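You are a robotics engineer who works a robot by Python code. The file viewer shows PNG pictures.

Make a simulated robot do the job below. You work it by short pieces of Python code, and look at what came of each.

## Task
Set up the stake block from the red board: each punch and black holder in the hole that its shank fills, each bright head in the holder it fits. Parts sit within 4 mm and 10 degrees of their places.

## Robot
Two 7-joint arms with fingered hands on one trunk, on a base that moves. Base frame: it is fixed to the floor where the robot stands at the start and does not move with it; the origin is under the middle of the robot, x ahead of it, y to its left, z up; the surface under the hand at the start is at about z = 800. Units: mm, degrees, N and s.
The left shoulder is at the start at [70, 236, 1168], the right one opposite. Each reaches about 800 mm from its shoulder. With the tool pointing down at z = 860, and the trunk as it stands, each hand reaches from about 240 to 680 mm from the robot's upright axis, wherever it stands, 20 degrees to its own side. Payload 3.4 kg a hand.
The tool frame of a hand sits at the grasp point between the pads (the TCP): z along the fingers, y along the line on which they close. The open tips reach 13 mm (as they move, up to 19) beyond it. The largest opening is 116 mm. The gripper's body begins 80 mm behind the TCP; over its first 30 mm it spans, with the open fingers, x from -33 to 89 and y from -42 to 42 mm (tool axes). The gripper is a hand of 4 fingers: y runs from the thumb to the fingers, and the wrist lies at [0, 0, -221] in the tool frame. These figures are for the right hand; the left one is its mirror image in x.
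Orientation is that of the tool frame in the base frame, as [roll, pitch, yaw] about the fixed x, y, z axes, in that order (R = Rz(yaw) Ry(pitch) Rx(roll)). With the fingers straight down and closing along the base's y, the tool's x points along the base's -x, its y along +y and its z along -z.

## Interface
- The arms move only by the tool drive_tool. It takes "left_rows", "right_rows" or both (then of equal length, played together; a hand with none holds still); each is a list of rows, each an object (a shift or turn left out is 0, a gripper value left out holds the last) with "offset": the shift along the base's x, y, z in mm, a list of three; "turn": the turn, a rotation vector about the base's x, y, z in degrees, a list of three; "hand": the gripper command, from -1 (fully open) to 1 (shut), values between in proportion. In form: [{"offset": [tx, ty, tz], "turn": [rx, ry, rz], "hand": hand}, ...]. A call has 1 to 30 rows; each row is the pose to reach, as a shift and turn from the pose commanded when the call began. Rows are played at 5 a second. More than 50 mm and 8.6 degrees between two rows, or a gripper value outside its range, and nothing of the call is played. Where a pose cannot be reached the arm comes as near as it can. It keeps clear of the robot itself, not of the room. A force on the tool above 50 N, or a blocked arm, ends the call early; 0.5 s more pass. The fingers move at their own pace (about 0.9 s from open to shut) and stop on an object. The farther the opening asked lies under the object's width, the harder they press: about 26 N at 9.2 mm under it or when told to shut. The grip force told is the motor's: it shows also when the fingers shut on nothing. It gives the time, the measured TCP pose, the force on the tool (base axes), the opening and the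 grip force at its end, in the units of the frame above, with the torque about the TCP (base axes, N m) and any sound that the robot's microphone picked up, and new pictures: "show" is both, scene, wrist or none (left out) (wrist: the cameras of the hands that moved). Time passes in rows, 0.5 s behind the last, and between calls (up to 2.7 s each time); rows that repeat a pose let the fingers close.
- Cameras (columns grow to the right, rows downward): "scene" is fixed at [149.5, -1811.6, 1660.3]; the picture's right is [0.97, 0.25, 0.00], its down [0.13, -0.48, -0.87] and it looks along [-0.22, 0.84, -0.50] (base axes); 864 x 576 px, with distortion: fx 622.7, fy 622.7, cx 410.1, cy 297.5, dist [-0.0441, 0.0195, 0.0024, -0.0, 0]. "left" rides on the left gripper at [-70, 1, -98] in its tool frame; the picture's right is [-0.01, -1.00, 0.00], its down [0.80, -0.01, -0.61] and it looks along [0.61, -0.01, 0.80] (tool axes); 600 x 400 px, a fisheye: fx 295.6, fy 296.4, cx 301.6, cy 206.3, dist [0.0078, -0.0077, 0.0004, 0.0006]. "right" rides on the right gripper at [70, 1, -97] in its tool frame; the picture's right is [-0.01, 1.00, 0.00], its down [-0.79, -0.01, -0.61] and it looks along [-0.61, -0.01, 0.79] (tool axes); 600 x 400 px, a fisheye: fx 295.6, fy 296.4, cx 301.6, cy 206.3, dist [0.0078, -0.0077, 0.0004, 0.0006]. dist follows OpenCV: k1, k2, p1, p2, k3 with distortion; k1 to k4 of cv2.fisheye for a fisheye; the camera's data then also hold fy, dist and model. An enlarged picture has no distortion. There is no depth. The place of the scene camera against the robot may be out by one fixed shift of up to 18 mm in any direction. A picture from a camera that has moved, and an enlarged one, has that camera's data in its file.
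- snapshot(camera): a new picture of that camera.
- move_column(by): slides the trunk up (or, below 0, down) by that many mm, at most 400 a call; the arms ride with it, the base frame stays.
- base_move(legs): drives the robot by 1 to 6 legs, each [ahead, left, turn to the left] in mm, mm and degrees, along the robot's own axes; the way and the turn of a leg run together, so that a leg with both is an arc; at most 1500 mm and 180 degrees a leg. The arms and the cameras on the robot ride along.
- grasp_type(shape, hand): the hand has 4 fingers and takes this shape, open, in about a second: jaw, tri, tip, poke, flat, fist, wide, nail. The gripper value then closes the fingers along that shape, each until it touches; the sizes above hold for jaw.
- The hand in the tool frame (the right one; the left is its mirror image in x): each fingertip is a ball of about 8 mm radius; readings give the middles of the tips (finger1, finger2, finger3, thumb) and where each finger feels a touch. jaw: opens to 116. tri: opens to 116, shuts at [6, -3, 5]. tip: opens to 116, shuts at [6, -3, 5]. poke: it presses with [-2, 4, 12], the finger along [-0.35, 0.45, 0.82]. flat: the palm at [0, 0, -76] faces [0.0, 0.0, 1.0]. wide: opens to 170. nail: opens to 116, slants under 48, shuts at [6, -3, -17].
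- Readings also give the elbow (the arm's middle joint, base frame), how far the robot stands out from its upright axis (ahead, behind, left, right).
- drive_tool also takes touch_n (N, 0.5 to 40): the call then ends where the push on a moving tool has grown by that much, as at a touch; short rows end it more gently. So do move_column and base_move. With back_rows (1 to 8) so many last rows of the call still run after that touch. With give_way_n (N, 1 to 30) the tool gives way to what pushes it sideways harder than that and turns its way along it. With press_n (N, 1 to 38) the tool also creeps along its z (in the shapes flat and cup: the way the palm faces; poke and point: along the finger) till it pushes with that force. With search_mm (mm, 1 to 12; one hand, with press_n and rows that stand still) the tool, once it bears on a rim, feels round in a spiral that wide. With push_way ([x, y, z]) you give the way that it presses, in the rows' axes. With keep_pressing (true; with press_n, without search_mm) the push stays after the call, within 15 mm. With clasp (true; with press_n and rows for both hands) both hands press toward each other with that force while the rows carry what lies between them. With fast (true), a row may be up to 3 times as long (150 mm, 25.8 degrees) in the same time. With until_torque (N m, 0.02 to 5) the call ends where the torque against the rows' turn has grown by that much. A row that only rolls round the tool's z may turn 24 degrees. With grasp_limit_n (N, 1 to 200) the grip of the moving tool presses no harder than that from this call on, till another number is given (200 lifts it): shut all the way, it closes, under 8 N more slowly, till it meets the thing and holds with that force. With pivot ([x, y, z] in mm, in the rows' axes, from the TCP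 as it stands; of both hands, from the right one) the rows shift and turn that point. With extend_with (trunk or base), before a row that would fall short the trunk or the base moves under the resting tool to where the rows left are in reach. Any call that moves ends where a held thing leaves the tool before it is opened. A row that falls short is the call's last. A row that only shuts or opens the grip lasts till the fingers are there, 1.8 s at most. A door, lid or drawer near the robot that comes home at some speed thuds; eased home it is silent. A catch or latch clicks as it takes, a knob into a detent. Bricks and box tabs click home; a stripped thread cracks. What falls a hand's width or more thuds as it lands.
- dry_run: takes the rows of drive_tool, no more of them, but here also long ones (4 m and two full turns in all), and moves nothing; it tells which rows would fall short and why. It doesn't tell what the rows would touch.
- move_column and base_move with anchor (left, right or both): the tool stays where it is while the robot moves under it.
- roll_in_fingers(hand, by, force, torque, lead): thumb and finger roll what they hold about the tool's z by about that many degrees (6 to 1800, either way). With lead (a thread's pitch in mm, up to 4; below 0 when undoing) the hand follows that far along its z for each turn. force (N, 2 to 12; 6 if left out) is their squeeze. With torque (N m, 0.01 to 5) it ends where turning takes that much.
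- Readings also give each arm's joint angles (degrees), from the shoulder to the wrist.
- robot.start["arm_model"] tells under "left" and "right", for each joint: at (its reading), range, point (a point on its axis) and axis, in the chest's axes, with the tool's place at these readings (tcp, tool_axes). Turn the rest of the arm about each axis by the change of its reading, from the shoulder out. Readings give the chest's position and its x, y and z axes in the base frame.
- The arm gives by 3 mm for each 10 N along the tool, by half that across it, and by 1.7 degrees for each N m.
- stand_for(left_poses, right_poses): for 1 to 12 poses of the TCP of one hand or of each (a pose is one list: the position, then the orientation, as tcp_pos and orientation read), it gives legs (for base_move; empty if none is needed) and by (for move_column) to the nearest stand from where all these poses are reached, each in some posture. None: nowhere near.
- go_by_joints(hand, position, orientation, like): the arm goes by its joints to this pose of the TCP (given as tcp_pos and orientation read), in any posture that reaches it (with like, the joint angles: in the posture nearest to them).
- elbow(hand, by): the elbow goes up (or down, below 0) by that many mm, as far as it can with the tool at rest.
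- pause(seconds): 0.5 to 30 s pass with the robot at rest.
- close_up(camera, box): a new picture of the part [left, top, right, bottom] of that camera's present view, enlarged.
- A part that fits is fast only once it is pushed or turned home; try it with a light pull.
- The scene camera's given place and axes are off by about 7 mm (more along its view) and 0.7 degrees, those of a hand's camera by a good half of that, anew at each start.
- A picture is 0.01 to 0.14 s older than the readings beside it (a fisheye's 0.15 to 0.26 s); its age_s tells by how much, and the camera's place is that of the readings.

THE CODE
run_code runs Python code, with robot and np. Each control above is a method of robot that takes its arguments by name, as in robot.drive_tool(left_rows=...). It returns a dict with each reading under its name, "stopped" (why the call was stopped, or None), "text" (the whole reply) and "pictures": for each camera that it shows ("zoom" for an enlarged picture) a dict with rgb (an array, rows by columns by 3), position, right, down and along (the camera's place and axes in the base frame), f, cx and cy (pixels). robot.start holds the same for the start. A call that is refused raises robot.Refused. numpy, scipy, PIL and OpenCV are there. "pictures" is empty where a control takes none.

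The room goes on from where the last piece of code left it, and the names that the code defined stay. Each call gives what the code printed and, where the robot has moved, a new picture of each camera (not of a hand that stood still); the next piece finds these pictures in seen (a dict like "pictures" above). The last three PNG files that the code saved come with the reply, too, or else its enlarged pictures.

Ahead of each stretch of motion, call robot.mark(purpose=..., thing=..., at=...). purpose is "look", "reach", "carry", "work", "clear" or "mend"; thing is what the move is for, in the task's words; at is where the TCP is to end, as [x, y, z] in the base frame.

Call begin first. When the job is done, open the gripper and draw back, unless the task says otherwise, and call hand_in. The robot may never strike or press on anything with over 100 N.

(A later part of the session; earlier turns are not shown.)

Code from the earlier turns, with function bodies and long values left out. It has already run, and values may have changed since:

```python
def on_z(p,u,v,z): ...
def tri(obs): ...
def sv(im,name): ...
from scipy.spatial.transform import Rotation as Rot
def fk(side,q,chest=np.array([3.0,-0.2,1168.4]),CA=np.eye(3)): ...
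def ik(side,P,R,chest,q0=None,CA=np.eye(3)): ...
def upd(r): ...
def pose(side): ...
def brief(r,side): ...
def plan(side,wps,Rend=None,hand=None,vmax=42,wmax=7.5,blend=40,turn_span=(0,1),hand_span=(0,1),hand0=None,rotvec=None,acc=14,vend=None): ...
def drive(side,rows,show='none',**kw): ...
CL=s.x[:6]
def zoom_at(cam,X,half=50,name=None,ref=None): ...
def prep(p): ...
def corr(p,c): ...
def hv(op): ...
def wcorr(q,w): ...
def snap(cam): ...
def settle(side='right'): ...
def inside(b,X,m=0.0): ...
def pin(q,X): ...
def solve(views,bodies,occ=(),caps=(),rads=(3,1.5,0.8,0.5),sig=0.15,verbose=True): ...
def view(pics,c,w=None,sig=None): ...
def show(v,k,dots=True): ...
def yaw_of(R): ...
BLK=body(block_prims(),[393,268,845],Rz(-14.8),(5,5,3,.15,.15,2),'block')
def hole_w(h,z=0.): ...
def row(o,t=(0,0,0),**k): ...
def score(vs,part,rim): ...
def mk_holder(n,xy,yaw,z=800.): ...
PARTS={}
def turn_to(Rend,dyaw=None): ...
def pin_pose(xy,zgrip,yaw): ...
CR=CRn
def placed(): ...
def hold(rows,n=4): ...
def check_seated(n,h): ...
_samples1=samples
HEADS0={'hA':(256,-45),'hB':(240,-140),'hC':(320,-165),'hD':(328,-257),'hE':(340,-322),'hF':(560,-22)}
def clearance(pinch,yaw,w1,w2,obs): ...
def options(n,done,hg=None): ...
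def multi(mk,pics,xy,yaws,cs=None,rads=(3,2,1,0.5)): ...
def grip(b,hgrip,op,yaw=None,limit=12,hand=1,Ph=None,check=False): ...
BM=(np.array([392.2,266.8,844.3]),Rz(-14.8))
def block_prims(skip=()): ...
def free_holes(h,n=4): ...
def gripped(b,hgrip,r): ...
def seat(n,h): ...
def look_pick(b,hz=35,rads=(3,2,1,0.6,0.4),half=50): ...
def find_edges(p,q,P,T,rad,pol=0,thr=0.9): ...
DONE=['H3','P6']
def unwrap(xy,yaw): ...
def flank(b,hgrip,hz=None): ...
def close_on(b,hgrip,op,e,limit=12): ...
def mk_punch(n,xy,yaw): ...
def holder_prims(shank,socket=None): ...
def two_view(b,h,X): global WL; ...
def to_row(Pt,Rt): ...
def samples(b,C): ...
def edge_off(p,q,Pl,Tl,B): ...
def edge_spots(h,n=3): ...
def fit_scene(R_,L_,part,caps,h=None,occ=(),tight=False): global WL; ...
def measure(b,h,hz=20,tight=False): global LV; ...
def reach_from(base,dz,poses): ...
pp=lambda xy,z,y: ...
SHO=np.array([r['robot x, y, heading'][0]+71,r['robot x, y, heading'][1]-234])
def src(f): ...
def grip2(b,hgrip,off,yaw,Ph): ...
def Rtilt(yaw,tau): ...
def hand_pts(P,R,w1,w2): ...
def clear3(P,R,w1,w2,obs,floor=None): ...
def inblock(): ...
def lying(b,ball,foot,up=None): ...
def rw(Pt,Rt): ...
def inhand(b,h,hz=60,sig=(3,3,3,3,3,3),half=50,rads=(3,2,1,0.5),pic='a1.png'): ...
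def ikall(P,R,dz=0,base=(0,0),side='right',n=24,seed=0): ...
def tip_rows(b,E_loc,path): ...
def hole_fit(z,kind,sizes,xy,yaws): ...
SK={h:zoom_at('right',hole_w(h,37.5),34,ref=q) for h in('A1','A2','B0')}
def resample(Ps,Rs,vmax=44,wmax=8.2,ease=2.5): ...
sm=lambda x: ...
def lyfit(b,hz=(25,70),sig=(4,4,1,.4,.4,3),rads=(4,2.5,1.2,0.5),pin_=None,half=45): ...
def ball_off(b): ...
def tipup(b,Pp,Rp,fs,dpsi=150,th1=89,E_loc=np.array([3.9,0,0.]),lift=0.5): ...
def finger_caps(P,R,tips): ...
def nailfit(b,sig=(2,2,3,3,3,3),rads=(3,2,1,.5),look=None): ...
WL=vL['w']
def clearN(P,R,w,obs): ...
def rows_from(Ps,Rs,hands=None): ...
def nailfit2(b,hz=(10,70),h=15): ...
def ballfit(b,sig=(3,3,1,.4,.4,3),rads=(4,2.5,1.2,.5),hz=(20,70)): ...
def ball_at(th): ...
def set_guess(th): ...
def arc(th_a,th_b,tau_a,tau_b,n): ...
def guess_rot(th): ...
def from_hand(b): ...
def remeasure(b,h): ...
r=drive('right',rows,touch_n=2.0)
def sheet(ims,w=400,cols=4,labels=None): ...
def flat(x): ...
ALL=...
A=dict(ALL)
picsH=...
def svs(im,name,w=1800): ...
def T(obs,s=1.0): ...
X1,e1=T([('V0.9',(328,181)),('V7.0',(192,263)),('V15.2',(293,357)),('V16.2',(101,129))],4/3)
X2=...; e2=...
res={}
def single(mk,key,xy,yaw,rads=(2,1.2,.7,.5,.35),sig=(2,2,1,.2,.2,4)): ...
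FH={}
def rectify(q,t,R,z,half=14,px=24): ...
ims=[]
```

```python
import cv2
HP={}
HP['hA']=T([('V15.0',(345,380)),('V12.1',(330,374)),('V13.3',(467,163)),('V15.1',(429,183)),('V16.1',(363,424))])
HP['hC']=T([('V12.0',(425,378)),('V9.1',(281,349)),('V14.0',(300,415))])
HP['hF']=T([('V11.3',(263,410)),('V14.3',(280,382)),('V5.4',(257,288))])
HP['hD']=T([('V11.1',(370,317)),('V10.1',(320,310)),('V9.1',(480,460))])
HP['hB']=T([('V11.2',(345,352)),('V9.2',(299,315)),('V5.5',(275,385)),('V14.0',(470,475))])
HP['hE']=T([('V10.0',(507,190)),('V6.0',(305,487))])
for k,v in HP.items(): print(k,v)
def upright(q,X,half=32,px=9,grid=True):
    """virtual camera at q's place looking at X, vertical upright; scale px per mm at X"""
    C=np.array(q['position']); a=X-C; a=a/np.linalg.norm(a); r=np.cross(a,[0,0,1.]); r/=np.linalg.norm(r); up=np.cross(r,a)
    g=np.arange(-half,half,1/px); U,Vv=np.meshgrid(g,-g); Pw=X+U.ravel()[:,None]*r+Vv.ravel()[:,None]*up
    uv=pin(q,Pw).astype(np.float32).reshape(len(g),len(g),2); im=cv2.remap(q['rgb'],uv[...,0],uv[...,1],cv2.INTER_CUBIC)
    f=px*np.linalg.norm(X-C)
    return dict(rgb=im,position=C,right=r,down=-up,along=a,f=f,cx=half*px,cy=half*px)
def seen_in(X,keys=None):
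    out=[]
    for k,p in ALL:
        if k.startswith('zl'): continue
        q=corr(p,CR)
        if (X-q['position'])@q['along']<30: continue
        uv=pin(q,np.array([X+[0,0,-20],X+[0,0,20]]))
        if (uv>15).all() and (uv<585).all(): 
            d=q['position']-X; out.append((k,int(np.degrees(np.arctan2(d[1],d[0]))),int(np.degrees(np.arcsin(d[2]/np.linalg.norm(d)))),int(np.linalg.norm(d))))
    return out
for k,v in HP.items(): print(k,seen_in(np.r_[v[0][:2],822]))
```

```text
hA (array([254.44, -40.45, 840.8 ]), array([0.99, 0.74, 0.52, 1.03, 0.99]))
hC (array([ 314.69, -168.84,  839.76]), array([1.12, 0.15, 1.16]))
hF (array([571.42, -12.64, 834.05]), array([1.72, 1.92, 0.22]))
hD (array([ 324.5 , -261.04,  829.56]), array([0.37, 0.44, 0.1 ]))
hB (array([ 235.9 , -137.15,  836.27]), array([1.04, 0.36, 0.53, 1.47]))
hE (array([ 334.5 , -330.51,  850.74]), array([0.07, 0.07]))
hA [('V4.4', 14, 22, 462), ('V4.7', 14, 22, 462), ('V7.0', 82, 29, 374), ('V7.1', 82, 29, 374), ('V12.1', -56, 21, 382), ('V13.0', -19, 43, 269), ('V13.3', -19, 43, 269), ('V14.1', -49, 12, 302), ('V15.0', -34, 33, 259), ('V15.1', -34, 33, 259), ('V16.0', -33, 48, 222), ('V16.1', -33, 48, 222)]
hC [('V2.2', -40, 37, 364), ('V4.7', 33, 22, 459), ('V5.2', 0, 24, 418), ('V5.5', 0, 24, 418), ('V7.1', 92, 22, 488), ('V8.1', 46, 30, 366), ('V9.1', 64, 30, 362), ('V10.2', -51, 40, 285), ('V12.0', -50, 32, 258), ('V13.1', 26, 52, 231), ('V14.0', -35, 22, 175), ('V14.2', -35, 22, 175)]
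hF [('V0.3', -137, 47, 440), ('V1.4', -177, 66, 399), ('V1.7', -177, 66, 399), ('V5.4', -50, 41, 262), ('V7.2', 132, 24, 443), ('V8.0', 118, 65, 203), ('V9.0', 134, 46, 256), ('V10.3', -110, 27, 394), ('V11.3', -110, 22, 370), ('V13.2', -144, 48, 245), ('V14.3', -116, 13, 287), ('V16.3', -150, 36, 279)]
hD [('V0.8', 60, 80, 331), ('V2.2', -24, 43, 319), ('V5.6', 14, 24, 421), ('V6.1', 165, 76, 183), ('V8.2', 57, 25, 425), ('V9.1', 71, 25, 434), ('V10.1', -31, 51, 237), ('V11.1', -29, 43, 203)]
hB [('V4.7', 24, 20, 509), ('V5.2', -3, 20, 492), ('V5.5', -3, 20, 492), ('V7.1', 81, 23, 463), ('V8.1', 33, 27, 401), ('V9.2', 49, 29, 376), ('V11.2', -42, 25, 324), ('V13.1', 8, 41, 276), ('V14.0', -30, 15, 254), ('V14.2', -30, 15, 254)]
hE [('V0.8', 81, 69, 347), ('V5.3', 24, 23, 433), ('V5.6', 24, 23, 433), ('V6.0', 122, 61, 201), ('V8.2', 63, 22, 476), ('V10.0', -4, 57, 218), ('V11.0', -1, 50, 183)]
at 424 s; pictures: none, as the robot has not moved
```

```python
HV={'hA':['V14.1','V4.4','V12.1','V15.0','V13.0'],'hB':['V14.2','V5.5','V9.2','V11.2','V8.1'],'hC':['V14.2','V12.0','V9.1','V8.1','V13.1'],
    'hD':['V5.6','V8.2','V9.1','V11.1','V10.1'],'hE':['V8.2','V5.3','V11.0','V10.0','V6.0'],'hF':['V14.3','V11.3','V7.2','V16.3','V13.2']}
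UP={}
for n_,ks in HV.items():
    for k in ks: UP[n_,k]=upright(corr(A[k],CR),np.r_[HP[n_][0][:2],825],half=30,px=6)
svs(np.vstack([np.hstack([UP[n_,k]['rgb'] for k in HV[n_]]) for n_ in ('hA','hB','hC')]),'b1.png')
svs(np.vstack([np.hstack([UP[n_,k]['rgb'] for k in HV[n_]]) for n_ in ('hD','hE','hF')]),'b2.png')
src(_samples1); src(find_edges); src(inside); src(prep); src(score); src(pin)
```

```text
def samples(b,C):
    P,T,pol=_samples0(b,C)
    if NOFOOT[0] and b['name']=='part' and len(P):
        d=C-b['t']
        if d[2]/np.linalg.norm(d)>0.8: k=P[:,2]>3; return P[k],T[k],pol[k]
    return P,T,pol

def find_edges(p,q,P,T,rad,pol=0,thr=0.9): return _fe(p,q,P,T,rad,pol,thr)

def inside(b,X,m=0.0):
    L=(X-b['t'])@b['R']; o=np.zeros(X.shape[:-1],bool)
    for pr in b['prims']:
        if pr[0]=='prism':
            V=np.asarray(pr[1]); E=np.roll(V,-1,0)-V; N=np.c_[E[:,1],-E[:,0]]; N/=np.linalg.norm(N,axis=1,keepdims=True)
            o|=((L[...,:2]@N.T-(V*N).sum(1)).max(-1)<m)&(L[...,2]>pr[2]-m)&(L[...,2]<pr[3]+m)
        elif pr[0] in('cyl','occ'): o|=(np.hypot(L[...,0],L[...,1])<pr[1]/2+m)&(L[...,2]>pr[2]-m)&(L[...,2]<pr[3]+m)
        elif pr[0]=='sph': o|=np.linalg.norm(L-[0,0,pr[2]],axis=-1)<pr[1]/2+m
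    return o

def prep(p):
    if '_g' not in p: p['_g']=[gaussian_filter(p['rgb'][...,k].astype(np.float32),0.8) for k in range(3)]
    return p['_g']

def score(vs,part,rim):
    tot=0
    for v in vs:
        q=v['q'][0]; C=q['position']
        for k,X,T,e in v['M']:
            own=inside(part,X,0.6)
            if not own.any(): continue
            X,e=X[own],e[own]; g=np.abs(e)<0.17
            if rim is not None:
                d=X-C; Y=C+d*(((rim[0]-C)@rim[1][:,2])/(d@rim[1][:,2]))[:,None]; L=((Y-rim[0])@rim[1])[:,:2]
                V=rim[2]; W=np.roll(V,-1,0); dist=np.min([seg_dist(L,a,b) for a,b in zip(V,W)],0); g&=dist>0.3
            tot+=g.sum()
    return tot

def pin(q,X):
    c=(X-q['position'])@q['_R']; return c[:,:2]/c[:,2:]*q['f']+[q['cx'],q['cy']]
at 424 s; pictures: b1.png, b2.png
```

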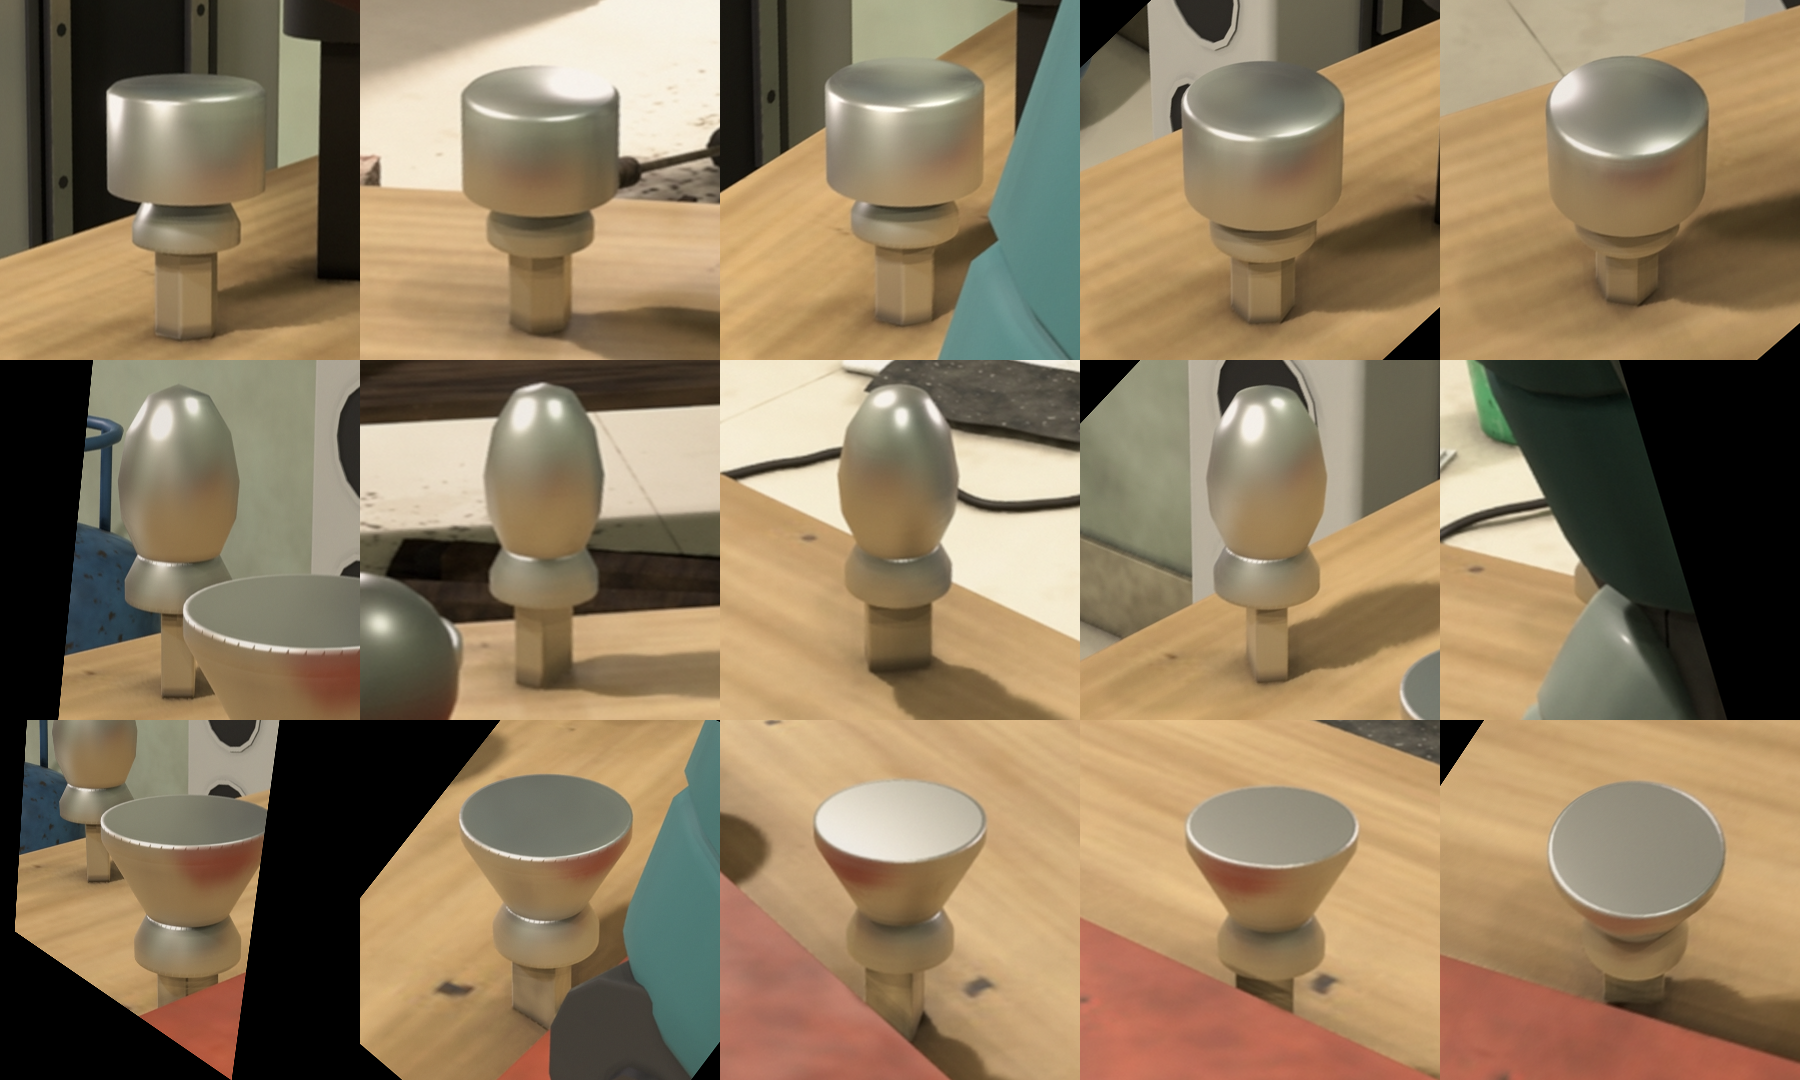

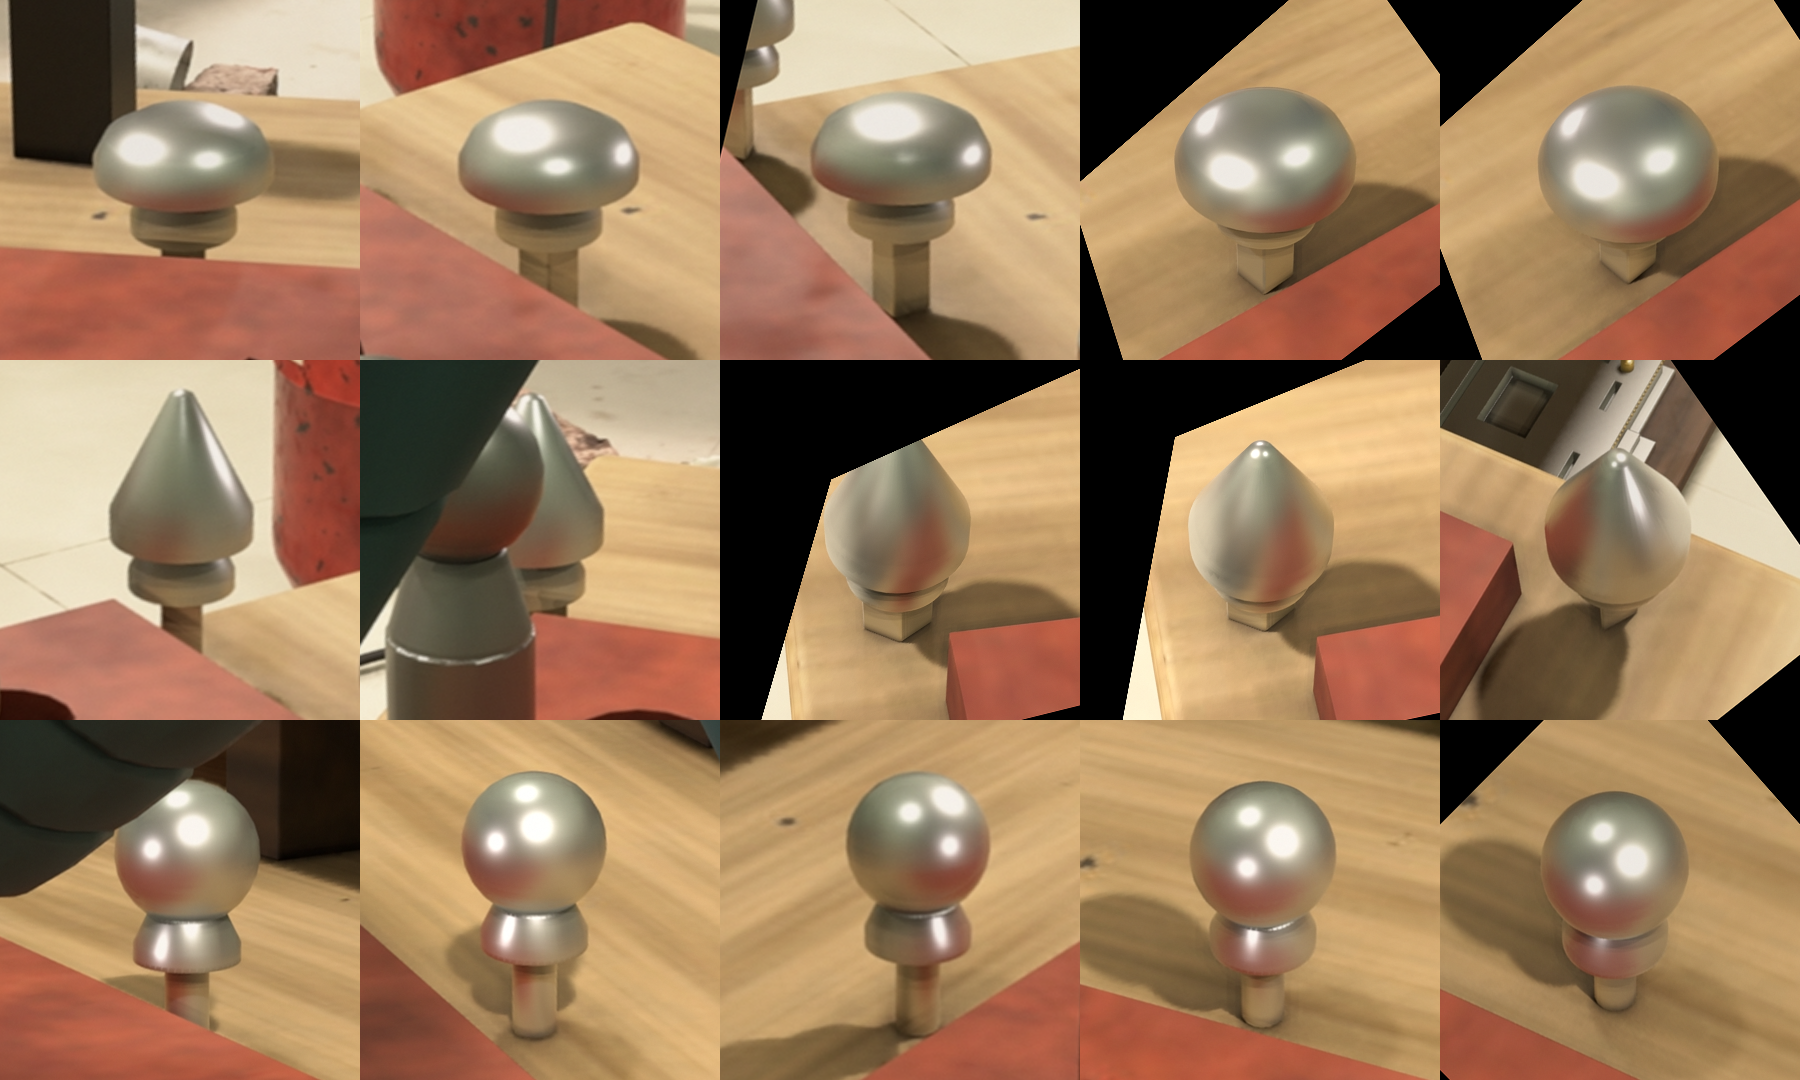

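```python
for k,v in HP.items(): HEADS0[k]=tuple(np.round(v[0][:2],1))
seat('P2','B6'); 
if 'P2' not in DONE: DONE.append('P2') if isinstance(DONE,list) else DONE.add('P2')
print(DONE, SHO); print(r['text'])
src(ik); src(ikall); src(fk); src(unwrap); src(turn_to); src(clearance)
o2=options('H2',DONE); o1=options('H1',set(DONE)|{'H2'})
def table(o):
    pk={a:c1 for a,c,c1,c2 in o}; pl={c:c2 for a,c,c1,c2 in o}
    print('pick',sorted(pk.items())); print('place',sorted(pl.items()))
table([(a,c,float(x),float(y)) for a,c,x,y in o2]); table([(a,c,float(x),float(y)) for a,c,x,y in o1])
```

```text
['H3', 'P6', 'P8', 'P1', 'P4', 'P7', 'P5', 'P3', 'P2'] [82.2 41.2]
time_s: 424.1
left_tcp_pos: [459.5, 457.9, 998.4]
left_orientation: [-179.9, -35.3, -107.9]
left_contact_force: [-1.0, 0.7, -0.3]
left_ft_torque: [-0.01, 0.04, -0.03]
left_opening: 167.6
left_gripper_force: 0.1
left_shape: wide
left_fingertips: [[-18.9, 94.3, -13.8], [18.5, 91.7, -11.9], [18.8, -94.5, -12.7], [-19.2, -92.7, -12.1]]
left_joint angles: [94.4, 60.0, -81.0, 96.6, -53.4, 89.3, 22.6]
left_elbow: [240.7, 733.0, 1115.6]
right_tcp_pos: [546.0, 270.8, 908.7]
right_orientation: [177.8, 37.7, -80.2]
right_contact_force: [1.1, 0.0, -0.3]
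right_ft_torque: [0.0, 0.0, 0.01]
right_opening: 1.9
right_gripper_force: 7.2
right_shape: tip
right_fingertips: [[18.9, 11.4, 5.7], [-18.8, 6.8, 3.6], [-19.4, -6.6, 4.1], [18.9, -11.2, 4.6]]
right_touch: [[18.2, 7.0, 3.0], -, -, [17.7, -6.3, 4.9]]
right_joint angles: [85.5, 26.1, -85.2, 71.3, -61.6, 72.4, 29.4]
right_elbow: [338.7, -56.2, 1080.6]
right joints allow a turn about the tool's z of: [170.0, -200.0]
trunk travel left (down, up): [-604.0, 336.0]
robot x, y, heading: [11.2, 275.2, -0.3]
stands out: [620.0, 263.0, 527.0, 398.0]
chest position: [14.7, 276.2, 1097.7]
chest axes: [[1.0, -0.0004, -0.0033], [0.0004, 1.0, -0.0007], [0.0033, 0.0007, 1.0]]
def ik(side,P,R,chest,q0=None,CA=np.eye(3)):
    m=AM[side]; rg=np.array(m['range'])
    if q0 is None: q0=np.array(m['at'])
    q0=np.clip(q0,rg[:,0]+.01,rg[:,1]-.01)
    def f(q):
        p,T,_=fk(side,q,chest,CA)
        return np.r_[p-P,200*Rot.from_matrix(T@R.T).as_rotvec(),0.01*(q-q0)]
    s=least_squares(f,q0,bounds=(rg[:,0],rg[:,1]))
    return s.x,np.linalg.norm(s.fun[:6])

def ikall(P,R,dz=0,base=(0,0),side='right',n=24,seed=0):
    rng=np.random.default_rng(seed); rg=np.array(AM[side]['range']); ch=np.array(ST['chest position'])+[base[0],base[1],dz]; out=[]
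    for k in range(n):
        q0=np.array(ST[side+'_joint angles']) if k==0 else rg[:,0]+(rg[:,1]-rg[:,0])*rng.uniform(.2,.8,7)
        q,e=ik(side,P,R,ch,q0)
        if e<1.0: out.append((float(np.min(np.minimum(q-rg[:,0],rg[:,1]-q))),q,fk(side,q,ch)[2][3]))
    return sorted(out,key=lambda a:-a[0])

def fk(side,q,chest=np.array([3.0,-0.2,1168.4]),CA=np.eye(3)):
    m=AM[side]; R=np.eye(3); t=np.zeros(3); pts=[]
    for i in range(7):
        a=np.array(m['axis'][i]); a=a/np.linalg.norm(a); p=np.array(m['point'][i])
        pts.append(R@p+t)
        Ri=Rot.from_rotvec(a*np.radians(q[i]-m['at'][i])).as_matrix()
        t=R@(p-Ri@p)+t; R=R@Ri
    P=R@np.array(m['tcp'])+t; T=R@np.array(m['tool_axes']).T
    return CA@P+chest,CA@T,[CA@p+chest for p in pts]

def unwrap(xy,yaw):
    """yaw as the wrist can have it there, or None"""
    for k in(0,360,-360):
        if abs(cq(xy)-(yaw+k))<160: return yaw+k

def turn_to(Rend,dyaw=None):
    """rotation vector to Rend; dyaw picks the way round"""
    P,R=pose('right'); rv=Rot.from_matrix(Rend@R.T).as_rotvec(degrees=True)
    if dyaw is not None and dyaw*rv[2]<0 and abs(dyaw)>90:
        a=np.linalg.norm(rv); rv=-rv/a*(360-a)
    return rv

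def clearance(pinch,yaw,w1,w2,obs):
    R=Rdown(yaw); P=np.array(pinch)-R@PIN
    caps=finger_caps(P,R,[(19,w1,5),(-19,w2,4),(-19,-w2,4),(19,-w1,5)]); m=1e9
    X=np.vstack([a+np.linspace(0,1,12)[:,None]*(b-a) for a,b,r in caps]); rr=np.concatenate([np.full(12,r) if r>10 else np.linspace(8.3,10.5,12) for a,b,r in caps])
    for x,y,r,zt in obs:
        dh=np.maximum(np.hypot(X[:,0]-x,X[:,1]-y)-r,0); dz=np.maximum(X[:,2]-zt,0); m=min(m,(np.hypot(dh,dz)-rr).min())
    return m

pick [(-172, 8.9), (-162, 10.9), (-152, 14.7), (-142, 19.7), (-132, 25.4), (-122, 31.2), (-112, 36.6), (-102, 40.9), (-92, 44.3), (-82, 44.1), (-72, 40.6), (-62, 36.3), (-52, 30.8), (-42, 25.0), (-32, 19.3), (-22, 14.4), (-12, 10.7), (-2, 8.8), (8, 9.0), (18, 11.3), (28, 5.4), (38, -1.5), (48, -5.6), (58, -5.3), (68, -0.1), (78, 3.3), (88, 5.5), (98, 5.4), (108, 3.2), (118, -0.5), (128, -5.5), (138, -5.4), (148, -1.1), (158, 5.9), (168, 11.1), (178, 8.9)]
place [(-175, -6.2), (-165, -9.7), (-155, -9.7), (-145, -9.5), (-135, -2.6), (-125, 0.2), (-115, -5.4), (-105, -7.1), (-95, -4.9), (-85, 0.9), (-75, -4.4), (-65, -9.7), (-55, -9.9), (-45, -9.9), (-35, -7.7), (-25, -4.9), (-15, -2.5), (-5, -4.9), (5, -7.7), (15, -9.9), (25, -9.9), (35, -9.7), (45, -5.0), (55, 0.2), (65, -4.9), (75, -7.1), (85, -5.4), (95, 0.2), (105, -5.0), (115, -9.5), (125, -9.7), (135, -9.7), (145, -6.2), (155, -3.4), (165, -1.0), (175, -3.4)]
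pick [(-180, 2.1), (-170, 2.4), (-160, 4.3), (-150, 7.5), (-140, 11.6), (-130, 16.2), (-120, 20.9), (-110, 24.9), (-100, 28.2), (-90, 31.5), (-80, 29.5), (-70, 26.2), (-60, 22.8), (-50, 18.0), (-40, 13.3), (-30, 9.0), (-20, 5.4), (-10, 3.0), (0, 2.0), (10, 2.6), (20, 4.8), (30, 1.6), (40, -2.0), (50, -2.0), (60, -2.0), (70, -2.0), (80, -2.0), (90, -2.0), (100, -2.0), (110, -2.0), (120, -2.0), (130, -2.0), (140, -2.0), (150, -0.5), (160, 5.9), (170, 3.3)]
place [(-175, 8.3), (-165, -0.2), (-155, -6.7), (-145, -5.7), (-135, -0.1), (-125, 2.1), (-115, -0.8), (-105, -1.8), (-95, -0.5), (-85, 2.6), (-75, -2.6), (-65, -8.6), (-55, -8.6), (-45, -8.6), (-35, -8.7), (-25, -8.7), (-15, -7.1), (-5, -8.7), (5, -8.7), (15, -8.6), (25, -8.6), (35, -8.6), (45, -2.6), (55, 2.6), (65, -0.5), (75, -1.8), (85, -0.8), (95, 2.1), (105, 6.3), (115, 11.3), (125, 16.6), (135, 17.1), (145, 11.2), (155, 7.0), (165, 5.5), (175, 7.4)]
at 424 s; pictures: none, as the robot has not moved
```

```python
settle(); P,R=pose('right')
robot.mark(purpose='carry',thing='triangular punch',at=[float(P[0]),float(P[1]),float(P[2]-2)])
r=drive('right',[row([0,0,-1.0]),row([0,0,-2.0])],touch_n=2.0)
settle(); P,R=pose('right')
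robot.mark(purpose='clear',thing='triangular punch',at=[float(P[0]-10),float(P[1]-25),float(P[2]+55)])
r=upd(robot.drive_tool(right_rows=[row([0,0,0],hand=hv(24))]))
rows=plan('right',[P+[0,0,30],P+[-12,-25,55]],rotvec=Rot.from_matrix(Rtilt(-85,-25)@R.T).as_rotvec(degrees=True),turn_span=(0.4,1),vmax=20,acc=8,blend=20)
r=drive('right',rows)
r=upd(robot.move_column(by=230,anchor='both')); brief(r,'right'); print(r['left_tcp_pos'],r['chest position'],r['stopped'])
ql=wcorr(corr(snap('left'),CL),WL); sv(check_seated('P2','B6'),'a1.png')
```

```text
t 424.7 stop None | pos [546.4, 271.0, 908.2] ori [177.8, 37.7, -80.2] F [0.2, 0.3, 0.7] open 1.9 gf 6.7 q [85.5, 26.0, -85.2, 71.1, -61.6, 72.4, 29.3]
t 427.5 stop None | pos [535.2, 243.9, 963.0] ori [179.8, 25.4, -85.1] F [-1.8, 1.5, 0.1] open 24.9 gf 0.0 q [97.0, 29.3, -88.0, 80.6, -67.4, 77.9, 45.8]
t 431.4 stop None | pos [535.4, 242.9, 962.9] ori [179.7, 25.4, -85.1] F [0.1, 0.0, -0.3] open 24.9 gf 0.0 q [76.5, 25.3, -99.2, 72.6, -76.0, 55.9, 34.9]
[459.2, 456.7, 999.1] [15.0, 276.6, 1325.3] None
v0/set n73 med0.07 in100%
P2 in B6 foot [  0.03   0.48 -27.89] tilt [-0.18 -0.98] block moved [ 1.01 -0.53 -2.16]
at 431 s; pictures: scene, right, a1.png
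```

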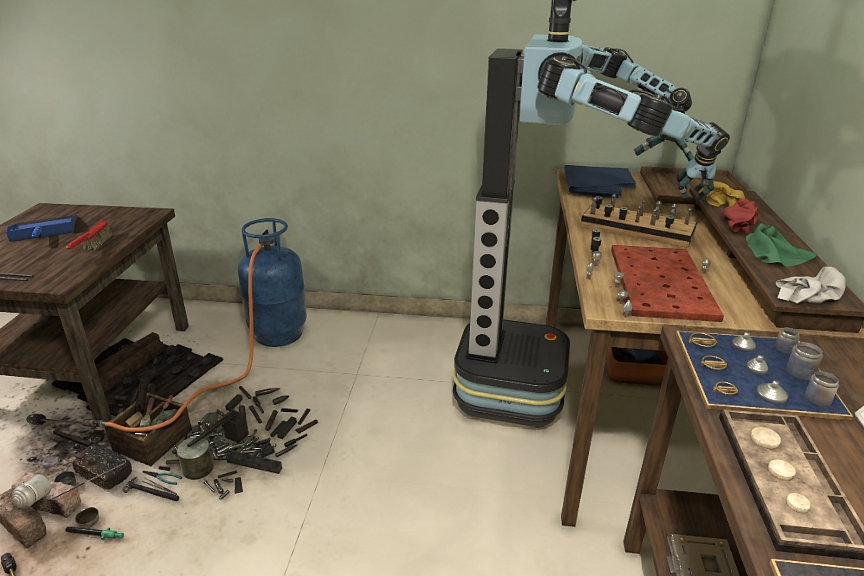

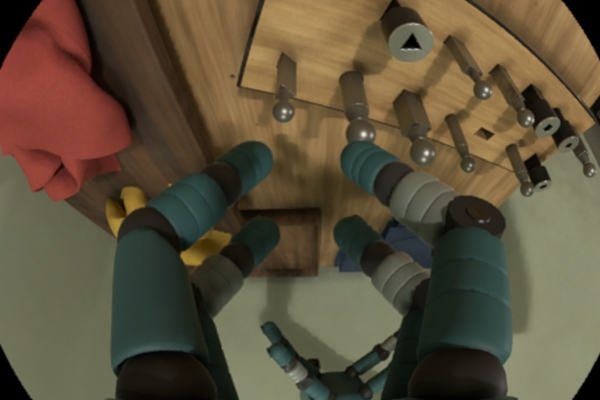

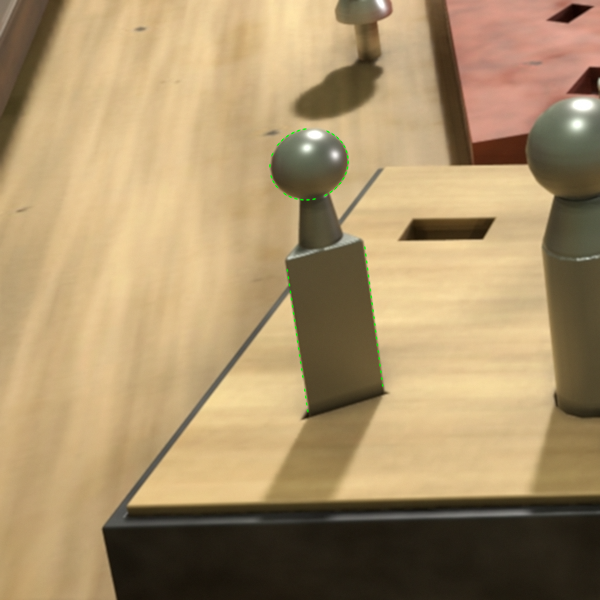

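```python
def refit_left():
    global WL
    BLK['t'],BLK['R']=BM[0].copy(),BM[1].copy()
    ql=wcorr(corr(snap('left'),CL),WL); L_=[zoom_at('left',(hole_w('A%d'%k)+hole_w('B%d'%k))/2,55,ref=ql) for k in(0,2,4,6)]
    B=dict(BLK); B['prims']=block_prims(); B['sig']=np.full(6,1e-3); v=view(L_,CL,WL,(3,3,3,.3,.3,.3))
    solve([v],[B],occ=placed(),rads=(4,2.5,1.5,0.7,0.4)); WL=v['w']; print('WL',WL); return v
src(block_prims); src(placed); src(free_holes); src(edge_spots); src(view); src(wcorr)
v=refit_left(); svs(np.hstack([show(v,k)[::-1,::-1] for k in (3,2,1,0)]),'b1.png')
q=corr(settle(),CR); SK['A5']=zoom_at('right',hole_w('A5',38),36,ref=q); sv(SK['A5']['rgb'],'a1.png')
b=PARTS['H2']; yp=-132.5; Pg,Rg=pin_pose(b['t'],b['t'][2]+57,yp); Ph=Pg+[0,0,45]
P,R=pose('right')
rows=plan('right',[[400,140,965],Ph+[15,5,35],Ph],rotvec=turn_to(Rg),hand=hv(42),hand0=hv(24),blend=[80,30],turn_span=(0.05,0.9),vmax=44,wmax=8)
print(len(rows),robot.dry_run(right_rows=rows)['text'][:300])
```

```text
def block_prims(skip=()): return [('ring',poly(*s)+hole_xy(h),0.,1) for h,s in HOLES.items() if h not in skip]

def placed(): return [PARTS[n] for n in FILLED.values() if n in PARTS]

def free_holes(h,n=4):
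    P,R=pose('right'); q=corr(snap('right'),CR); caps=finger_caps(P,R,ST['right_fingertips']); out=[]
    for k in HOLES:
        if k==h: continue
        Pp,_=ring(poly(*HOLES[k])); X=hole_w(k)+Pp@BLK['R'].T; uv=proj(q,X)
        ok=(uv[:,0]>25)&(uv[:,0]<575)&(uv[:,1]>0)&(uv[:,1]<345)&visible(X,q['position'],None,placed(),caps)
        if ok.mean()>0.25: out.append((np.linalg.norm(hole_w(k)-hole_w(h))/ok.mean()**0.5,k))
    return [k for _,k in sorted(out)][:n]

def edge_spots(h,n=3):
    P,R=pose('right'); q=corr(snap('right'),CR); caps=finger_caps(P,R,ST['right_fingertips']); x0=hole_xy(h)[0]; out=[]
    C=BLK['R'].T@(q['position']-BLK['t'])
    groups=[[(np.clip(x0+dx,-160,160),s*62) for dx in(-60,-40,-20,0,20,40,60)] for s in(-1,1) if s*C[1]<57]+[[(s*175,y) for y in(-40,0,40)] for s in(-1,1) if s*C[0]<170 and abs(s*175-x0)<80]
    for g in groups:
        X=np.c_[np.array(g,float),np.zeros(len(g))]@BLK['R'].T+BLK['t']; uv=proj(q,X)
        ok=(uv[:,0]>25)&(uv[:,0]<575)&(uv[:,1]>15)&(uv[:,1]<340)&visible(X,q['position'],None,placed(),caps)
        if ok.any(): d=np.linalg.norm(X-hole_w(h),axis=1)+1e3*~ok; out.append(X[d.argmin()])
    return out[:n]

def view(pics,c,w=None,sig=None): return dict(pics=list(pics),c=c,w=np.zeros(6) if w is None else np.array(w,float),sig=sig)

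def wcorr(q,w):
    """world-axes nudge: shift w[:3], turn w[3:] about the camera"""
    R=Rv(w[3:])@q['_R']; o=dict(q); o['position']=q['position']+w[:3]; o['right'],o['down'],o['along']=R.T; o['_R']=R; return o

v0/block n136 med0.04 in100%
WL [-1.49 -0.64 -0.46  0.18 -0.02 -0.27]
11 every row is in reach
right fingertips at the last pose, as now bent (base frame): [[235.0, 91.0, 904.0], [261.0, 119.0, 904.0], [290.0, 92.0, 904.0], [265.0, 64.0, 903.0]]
at 431 s; pictures: scene, b1.png, a1.png
```

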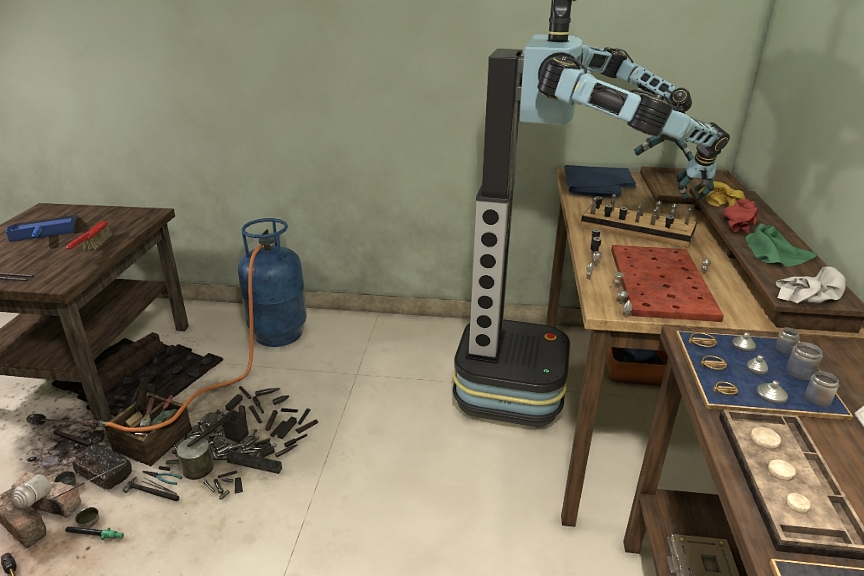

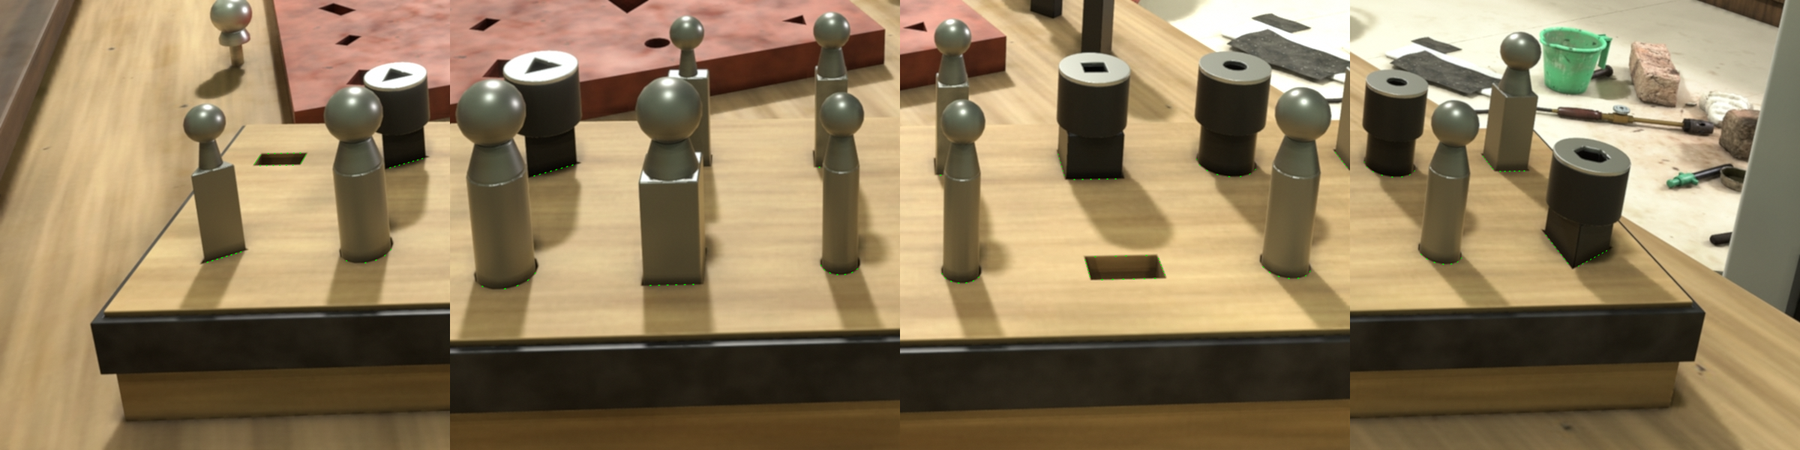

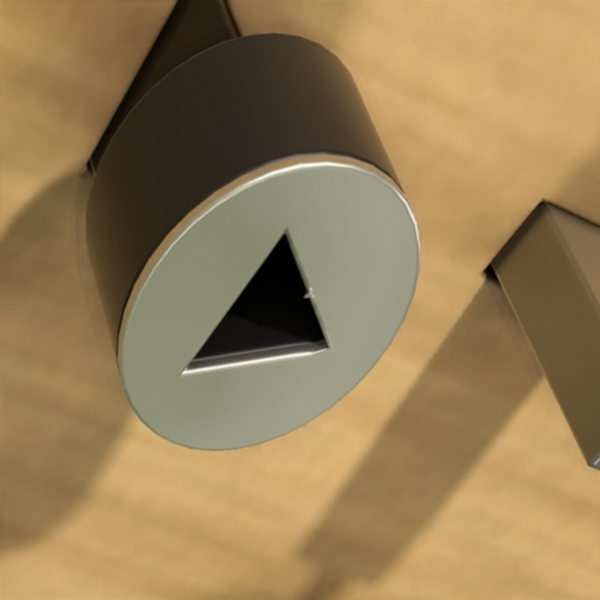

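```python
robot.mark(purpose='reach',thing='black holder with the large flat shank',at=[float(x) for x in Pg])
r=drive('right',hold(rows))
sv(look_pick(b),'a1.png')
q=corr(snap('right'),CR); V17={'hA':zoom_at('right',np.r_[HEADS0['hA'],820],40,ref=q),'H1':zoom_at('right',PARTS['H1']['t']+[0,0,35],50,ref=q)}
sv(np.hstack([p['rgb'] for p in V17.values()]),'a2.png')
```

```text
t 435.1 stop None | pos [266.3, 90.7, 908.6] ori [179.9, -0.3, -132.5] F [0.2, -0.1, 0.4] open 41.2 gf 0.0 q [74.8, 57.6, -123.1, 135.1, -131.0, 66.3, 131.6]
v0/part n120 med0.06 in98%
H2 [251.07  77.11 801.22] shift [0.77 2.61 0.92] yaw 48.4 tilt [-0.04 -0.22] [0.08 0.08 0.24 0.08 0.08 0.35]
at 435 s; pictures: scene, right, a1.png, a2.png
```

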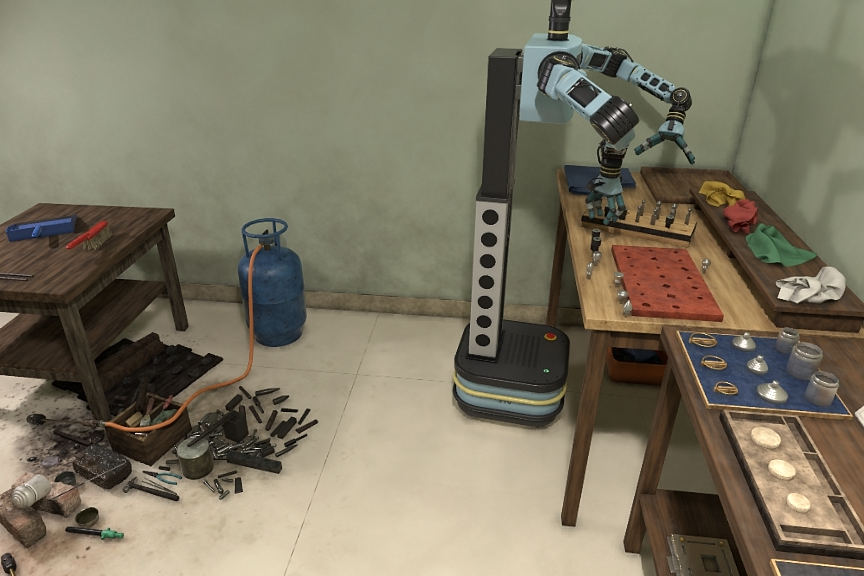

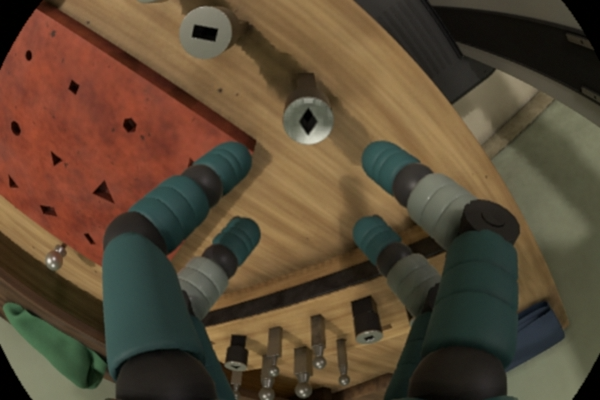

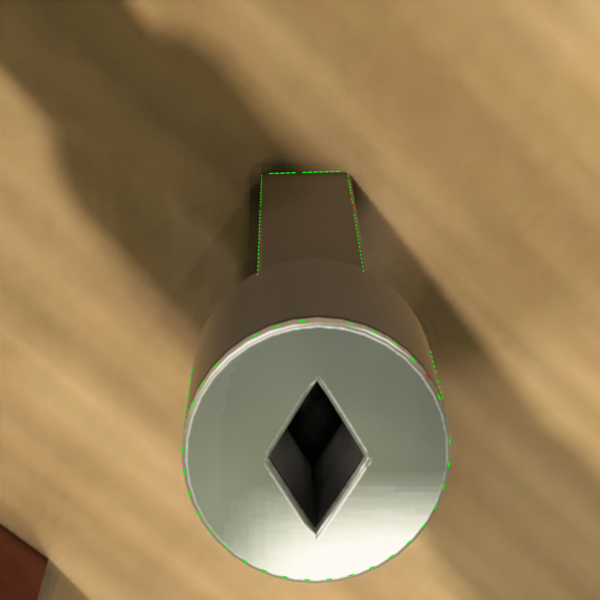

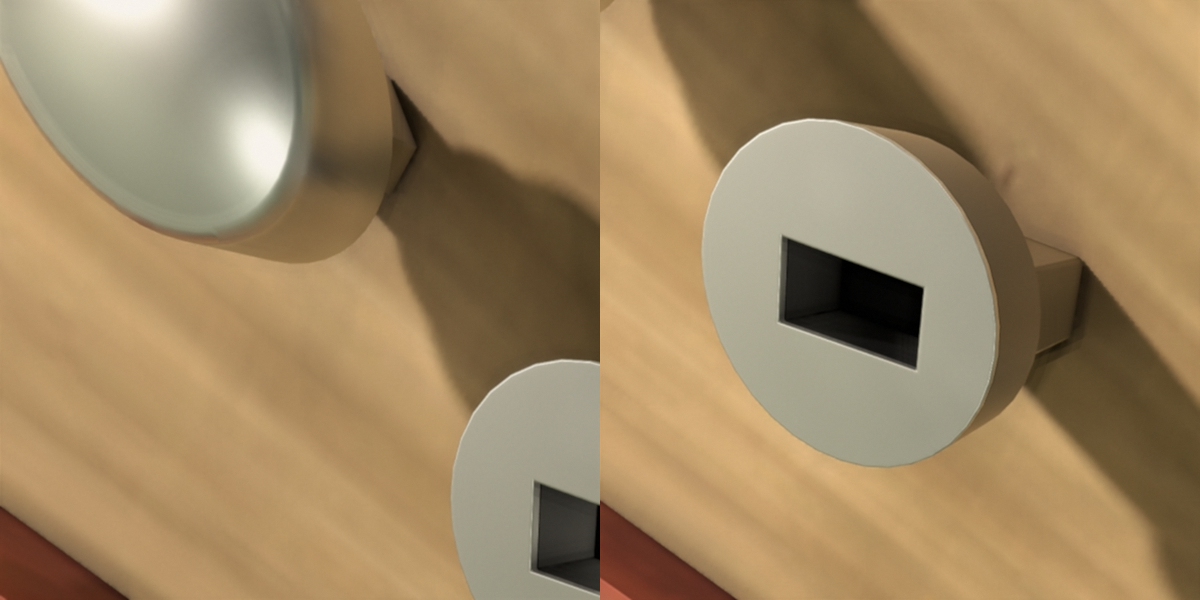

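```python
r=grip(b,57,42,yaw=-131.6,Ph=Ph,check=True)
e=flank(b,57,hz=(25,60))
```

```text
hover lag [2.51 2.34 1.81]
t 436.5 stop None | pos [262.3, 91.2, 862.7] ori [-179.9, 0.1, -132.0] F [-0.3, -0.1, -0.3] open 41.2 gf 0.0 q [69.4, 53.0, -125.2, 127.8, -136.9, 61.5, 133.6]
v0/part n121 med0.11 in99%
off the pinch point (tool) [ 1.67 -1.26  0.84] yaw 47.4 z 800.5575960664789
at 437 s; pictures: scene, right, a1.png
```

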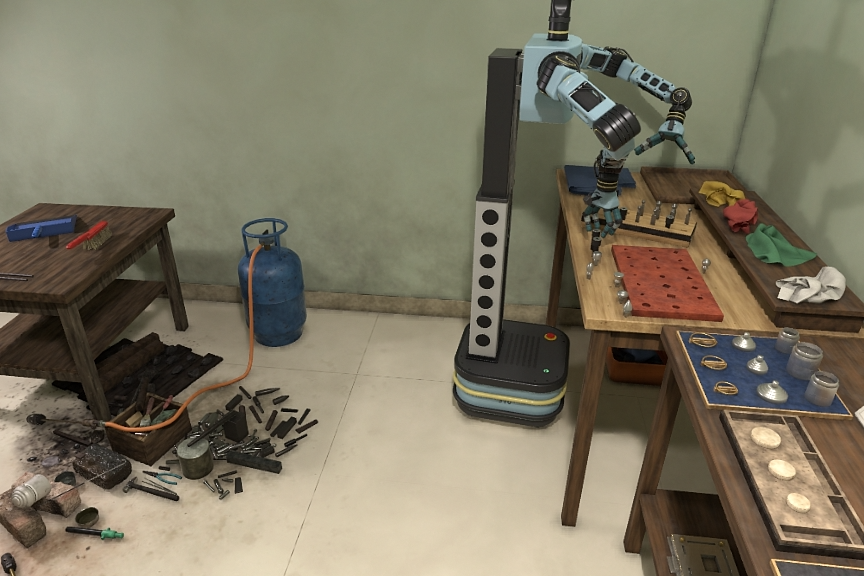

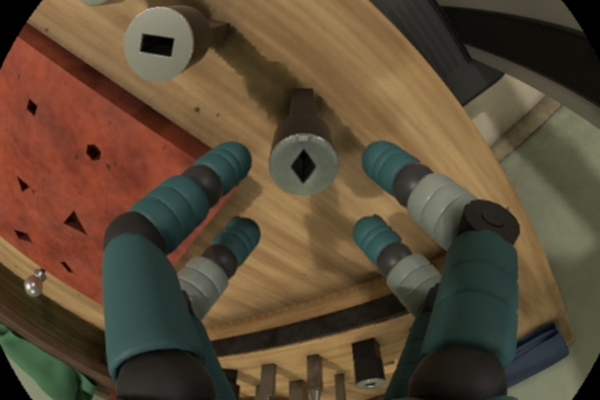

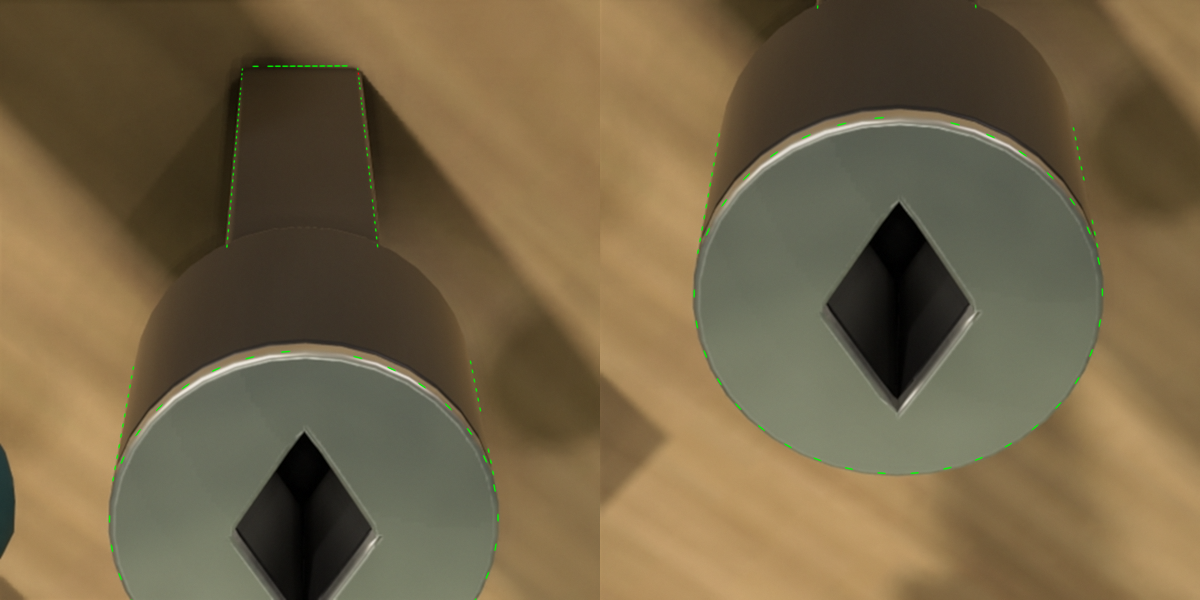

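```python
def close_to(b,hgrip,op,e,opc,limit=12,gain=1.0):
    P,R=pose('right'); o=R@e*gain; rows=[]
    if np.linalg.norm(e)>0.6: rows=[row(o,hand=hv(op-3))]*(2 if np.linalg.norm(e)<1.5 else 3)
    else: o=o*0
    rows+=[row(o,hand=hv(op-8)),row(o,hand=hv(opc)),row(o,hand=hv(opc)),row(o,hand=hv(opc))]
    r=drive('right',rows,grasp_limit_n=limit); return gripped(b,hgrip,r)
r=close_to(b,57,42,e,18,limit=12)
e=flank(b,57,hz=(25,60))
```

```text
t 439.2 stop None | pos [262.5, 89.5, 863.2] ori [-179.9, 0.1, -132.0] F [0.3, -0.1, 1.1] open 17.3 gf 3.6 q [69.3, 53.4, -125.3, 127.8, -137.1, 61.3, 133.4]
tips [[19.1, 19.3, 4.6], [-18.8, 8.8, 2.6], [-19.2, -8.2, 1.9], [19.2, -16.2, 4.7]] touch [[18.9, 12.6, 4.4], None, None, [18.2, -12.0, 4.8]]
v0/part n108 med0.07 in100%
off the pinch point (tool) [ 0.82  0.82 -1.49] yaw 48.6 z 802.0074079356399
at 439 s; pictures: scene, right, a1.png
```

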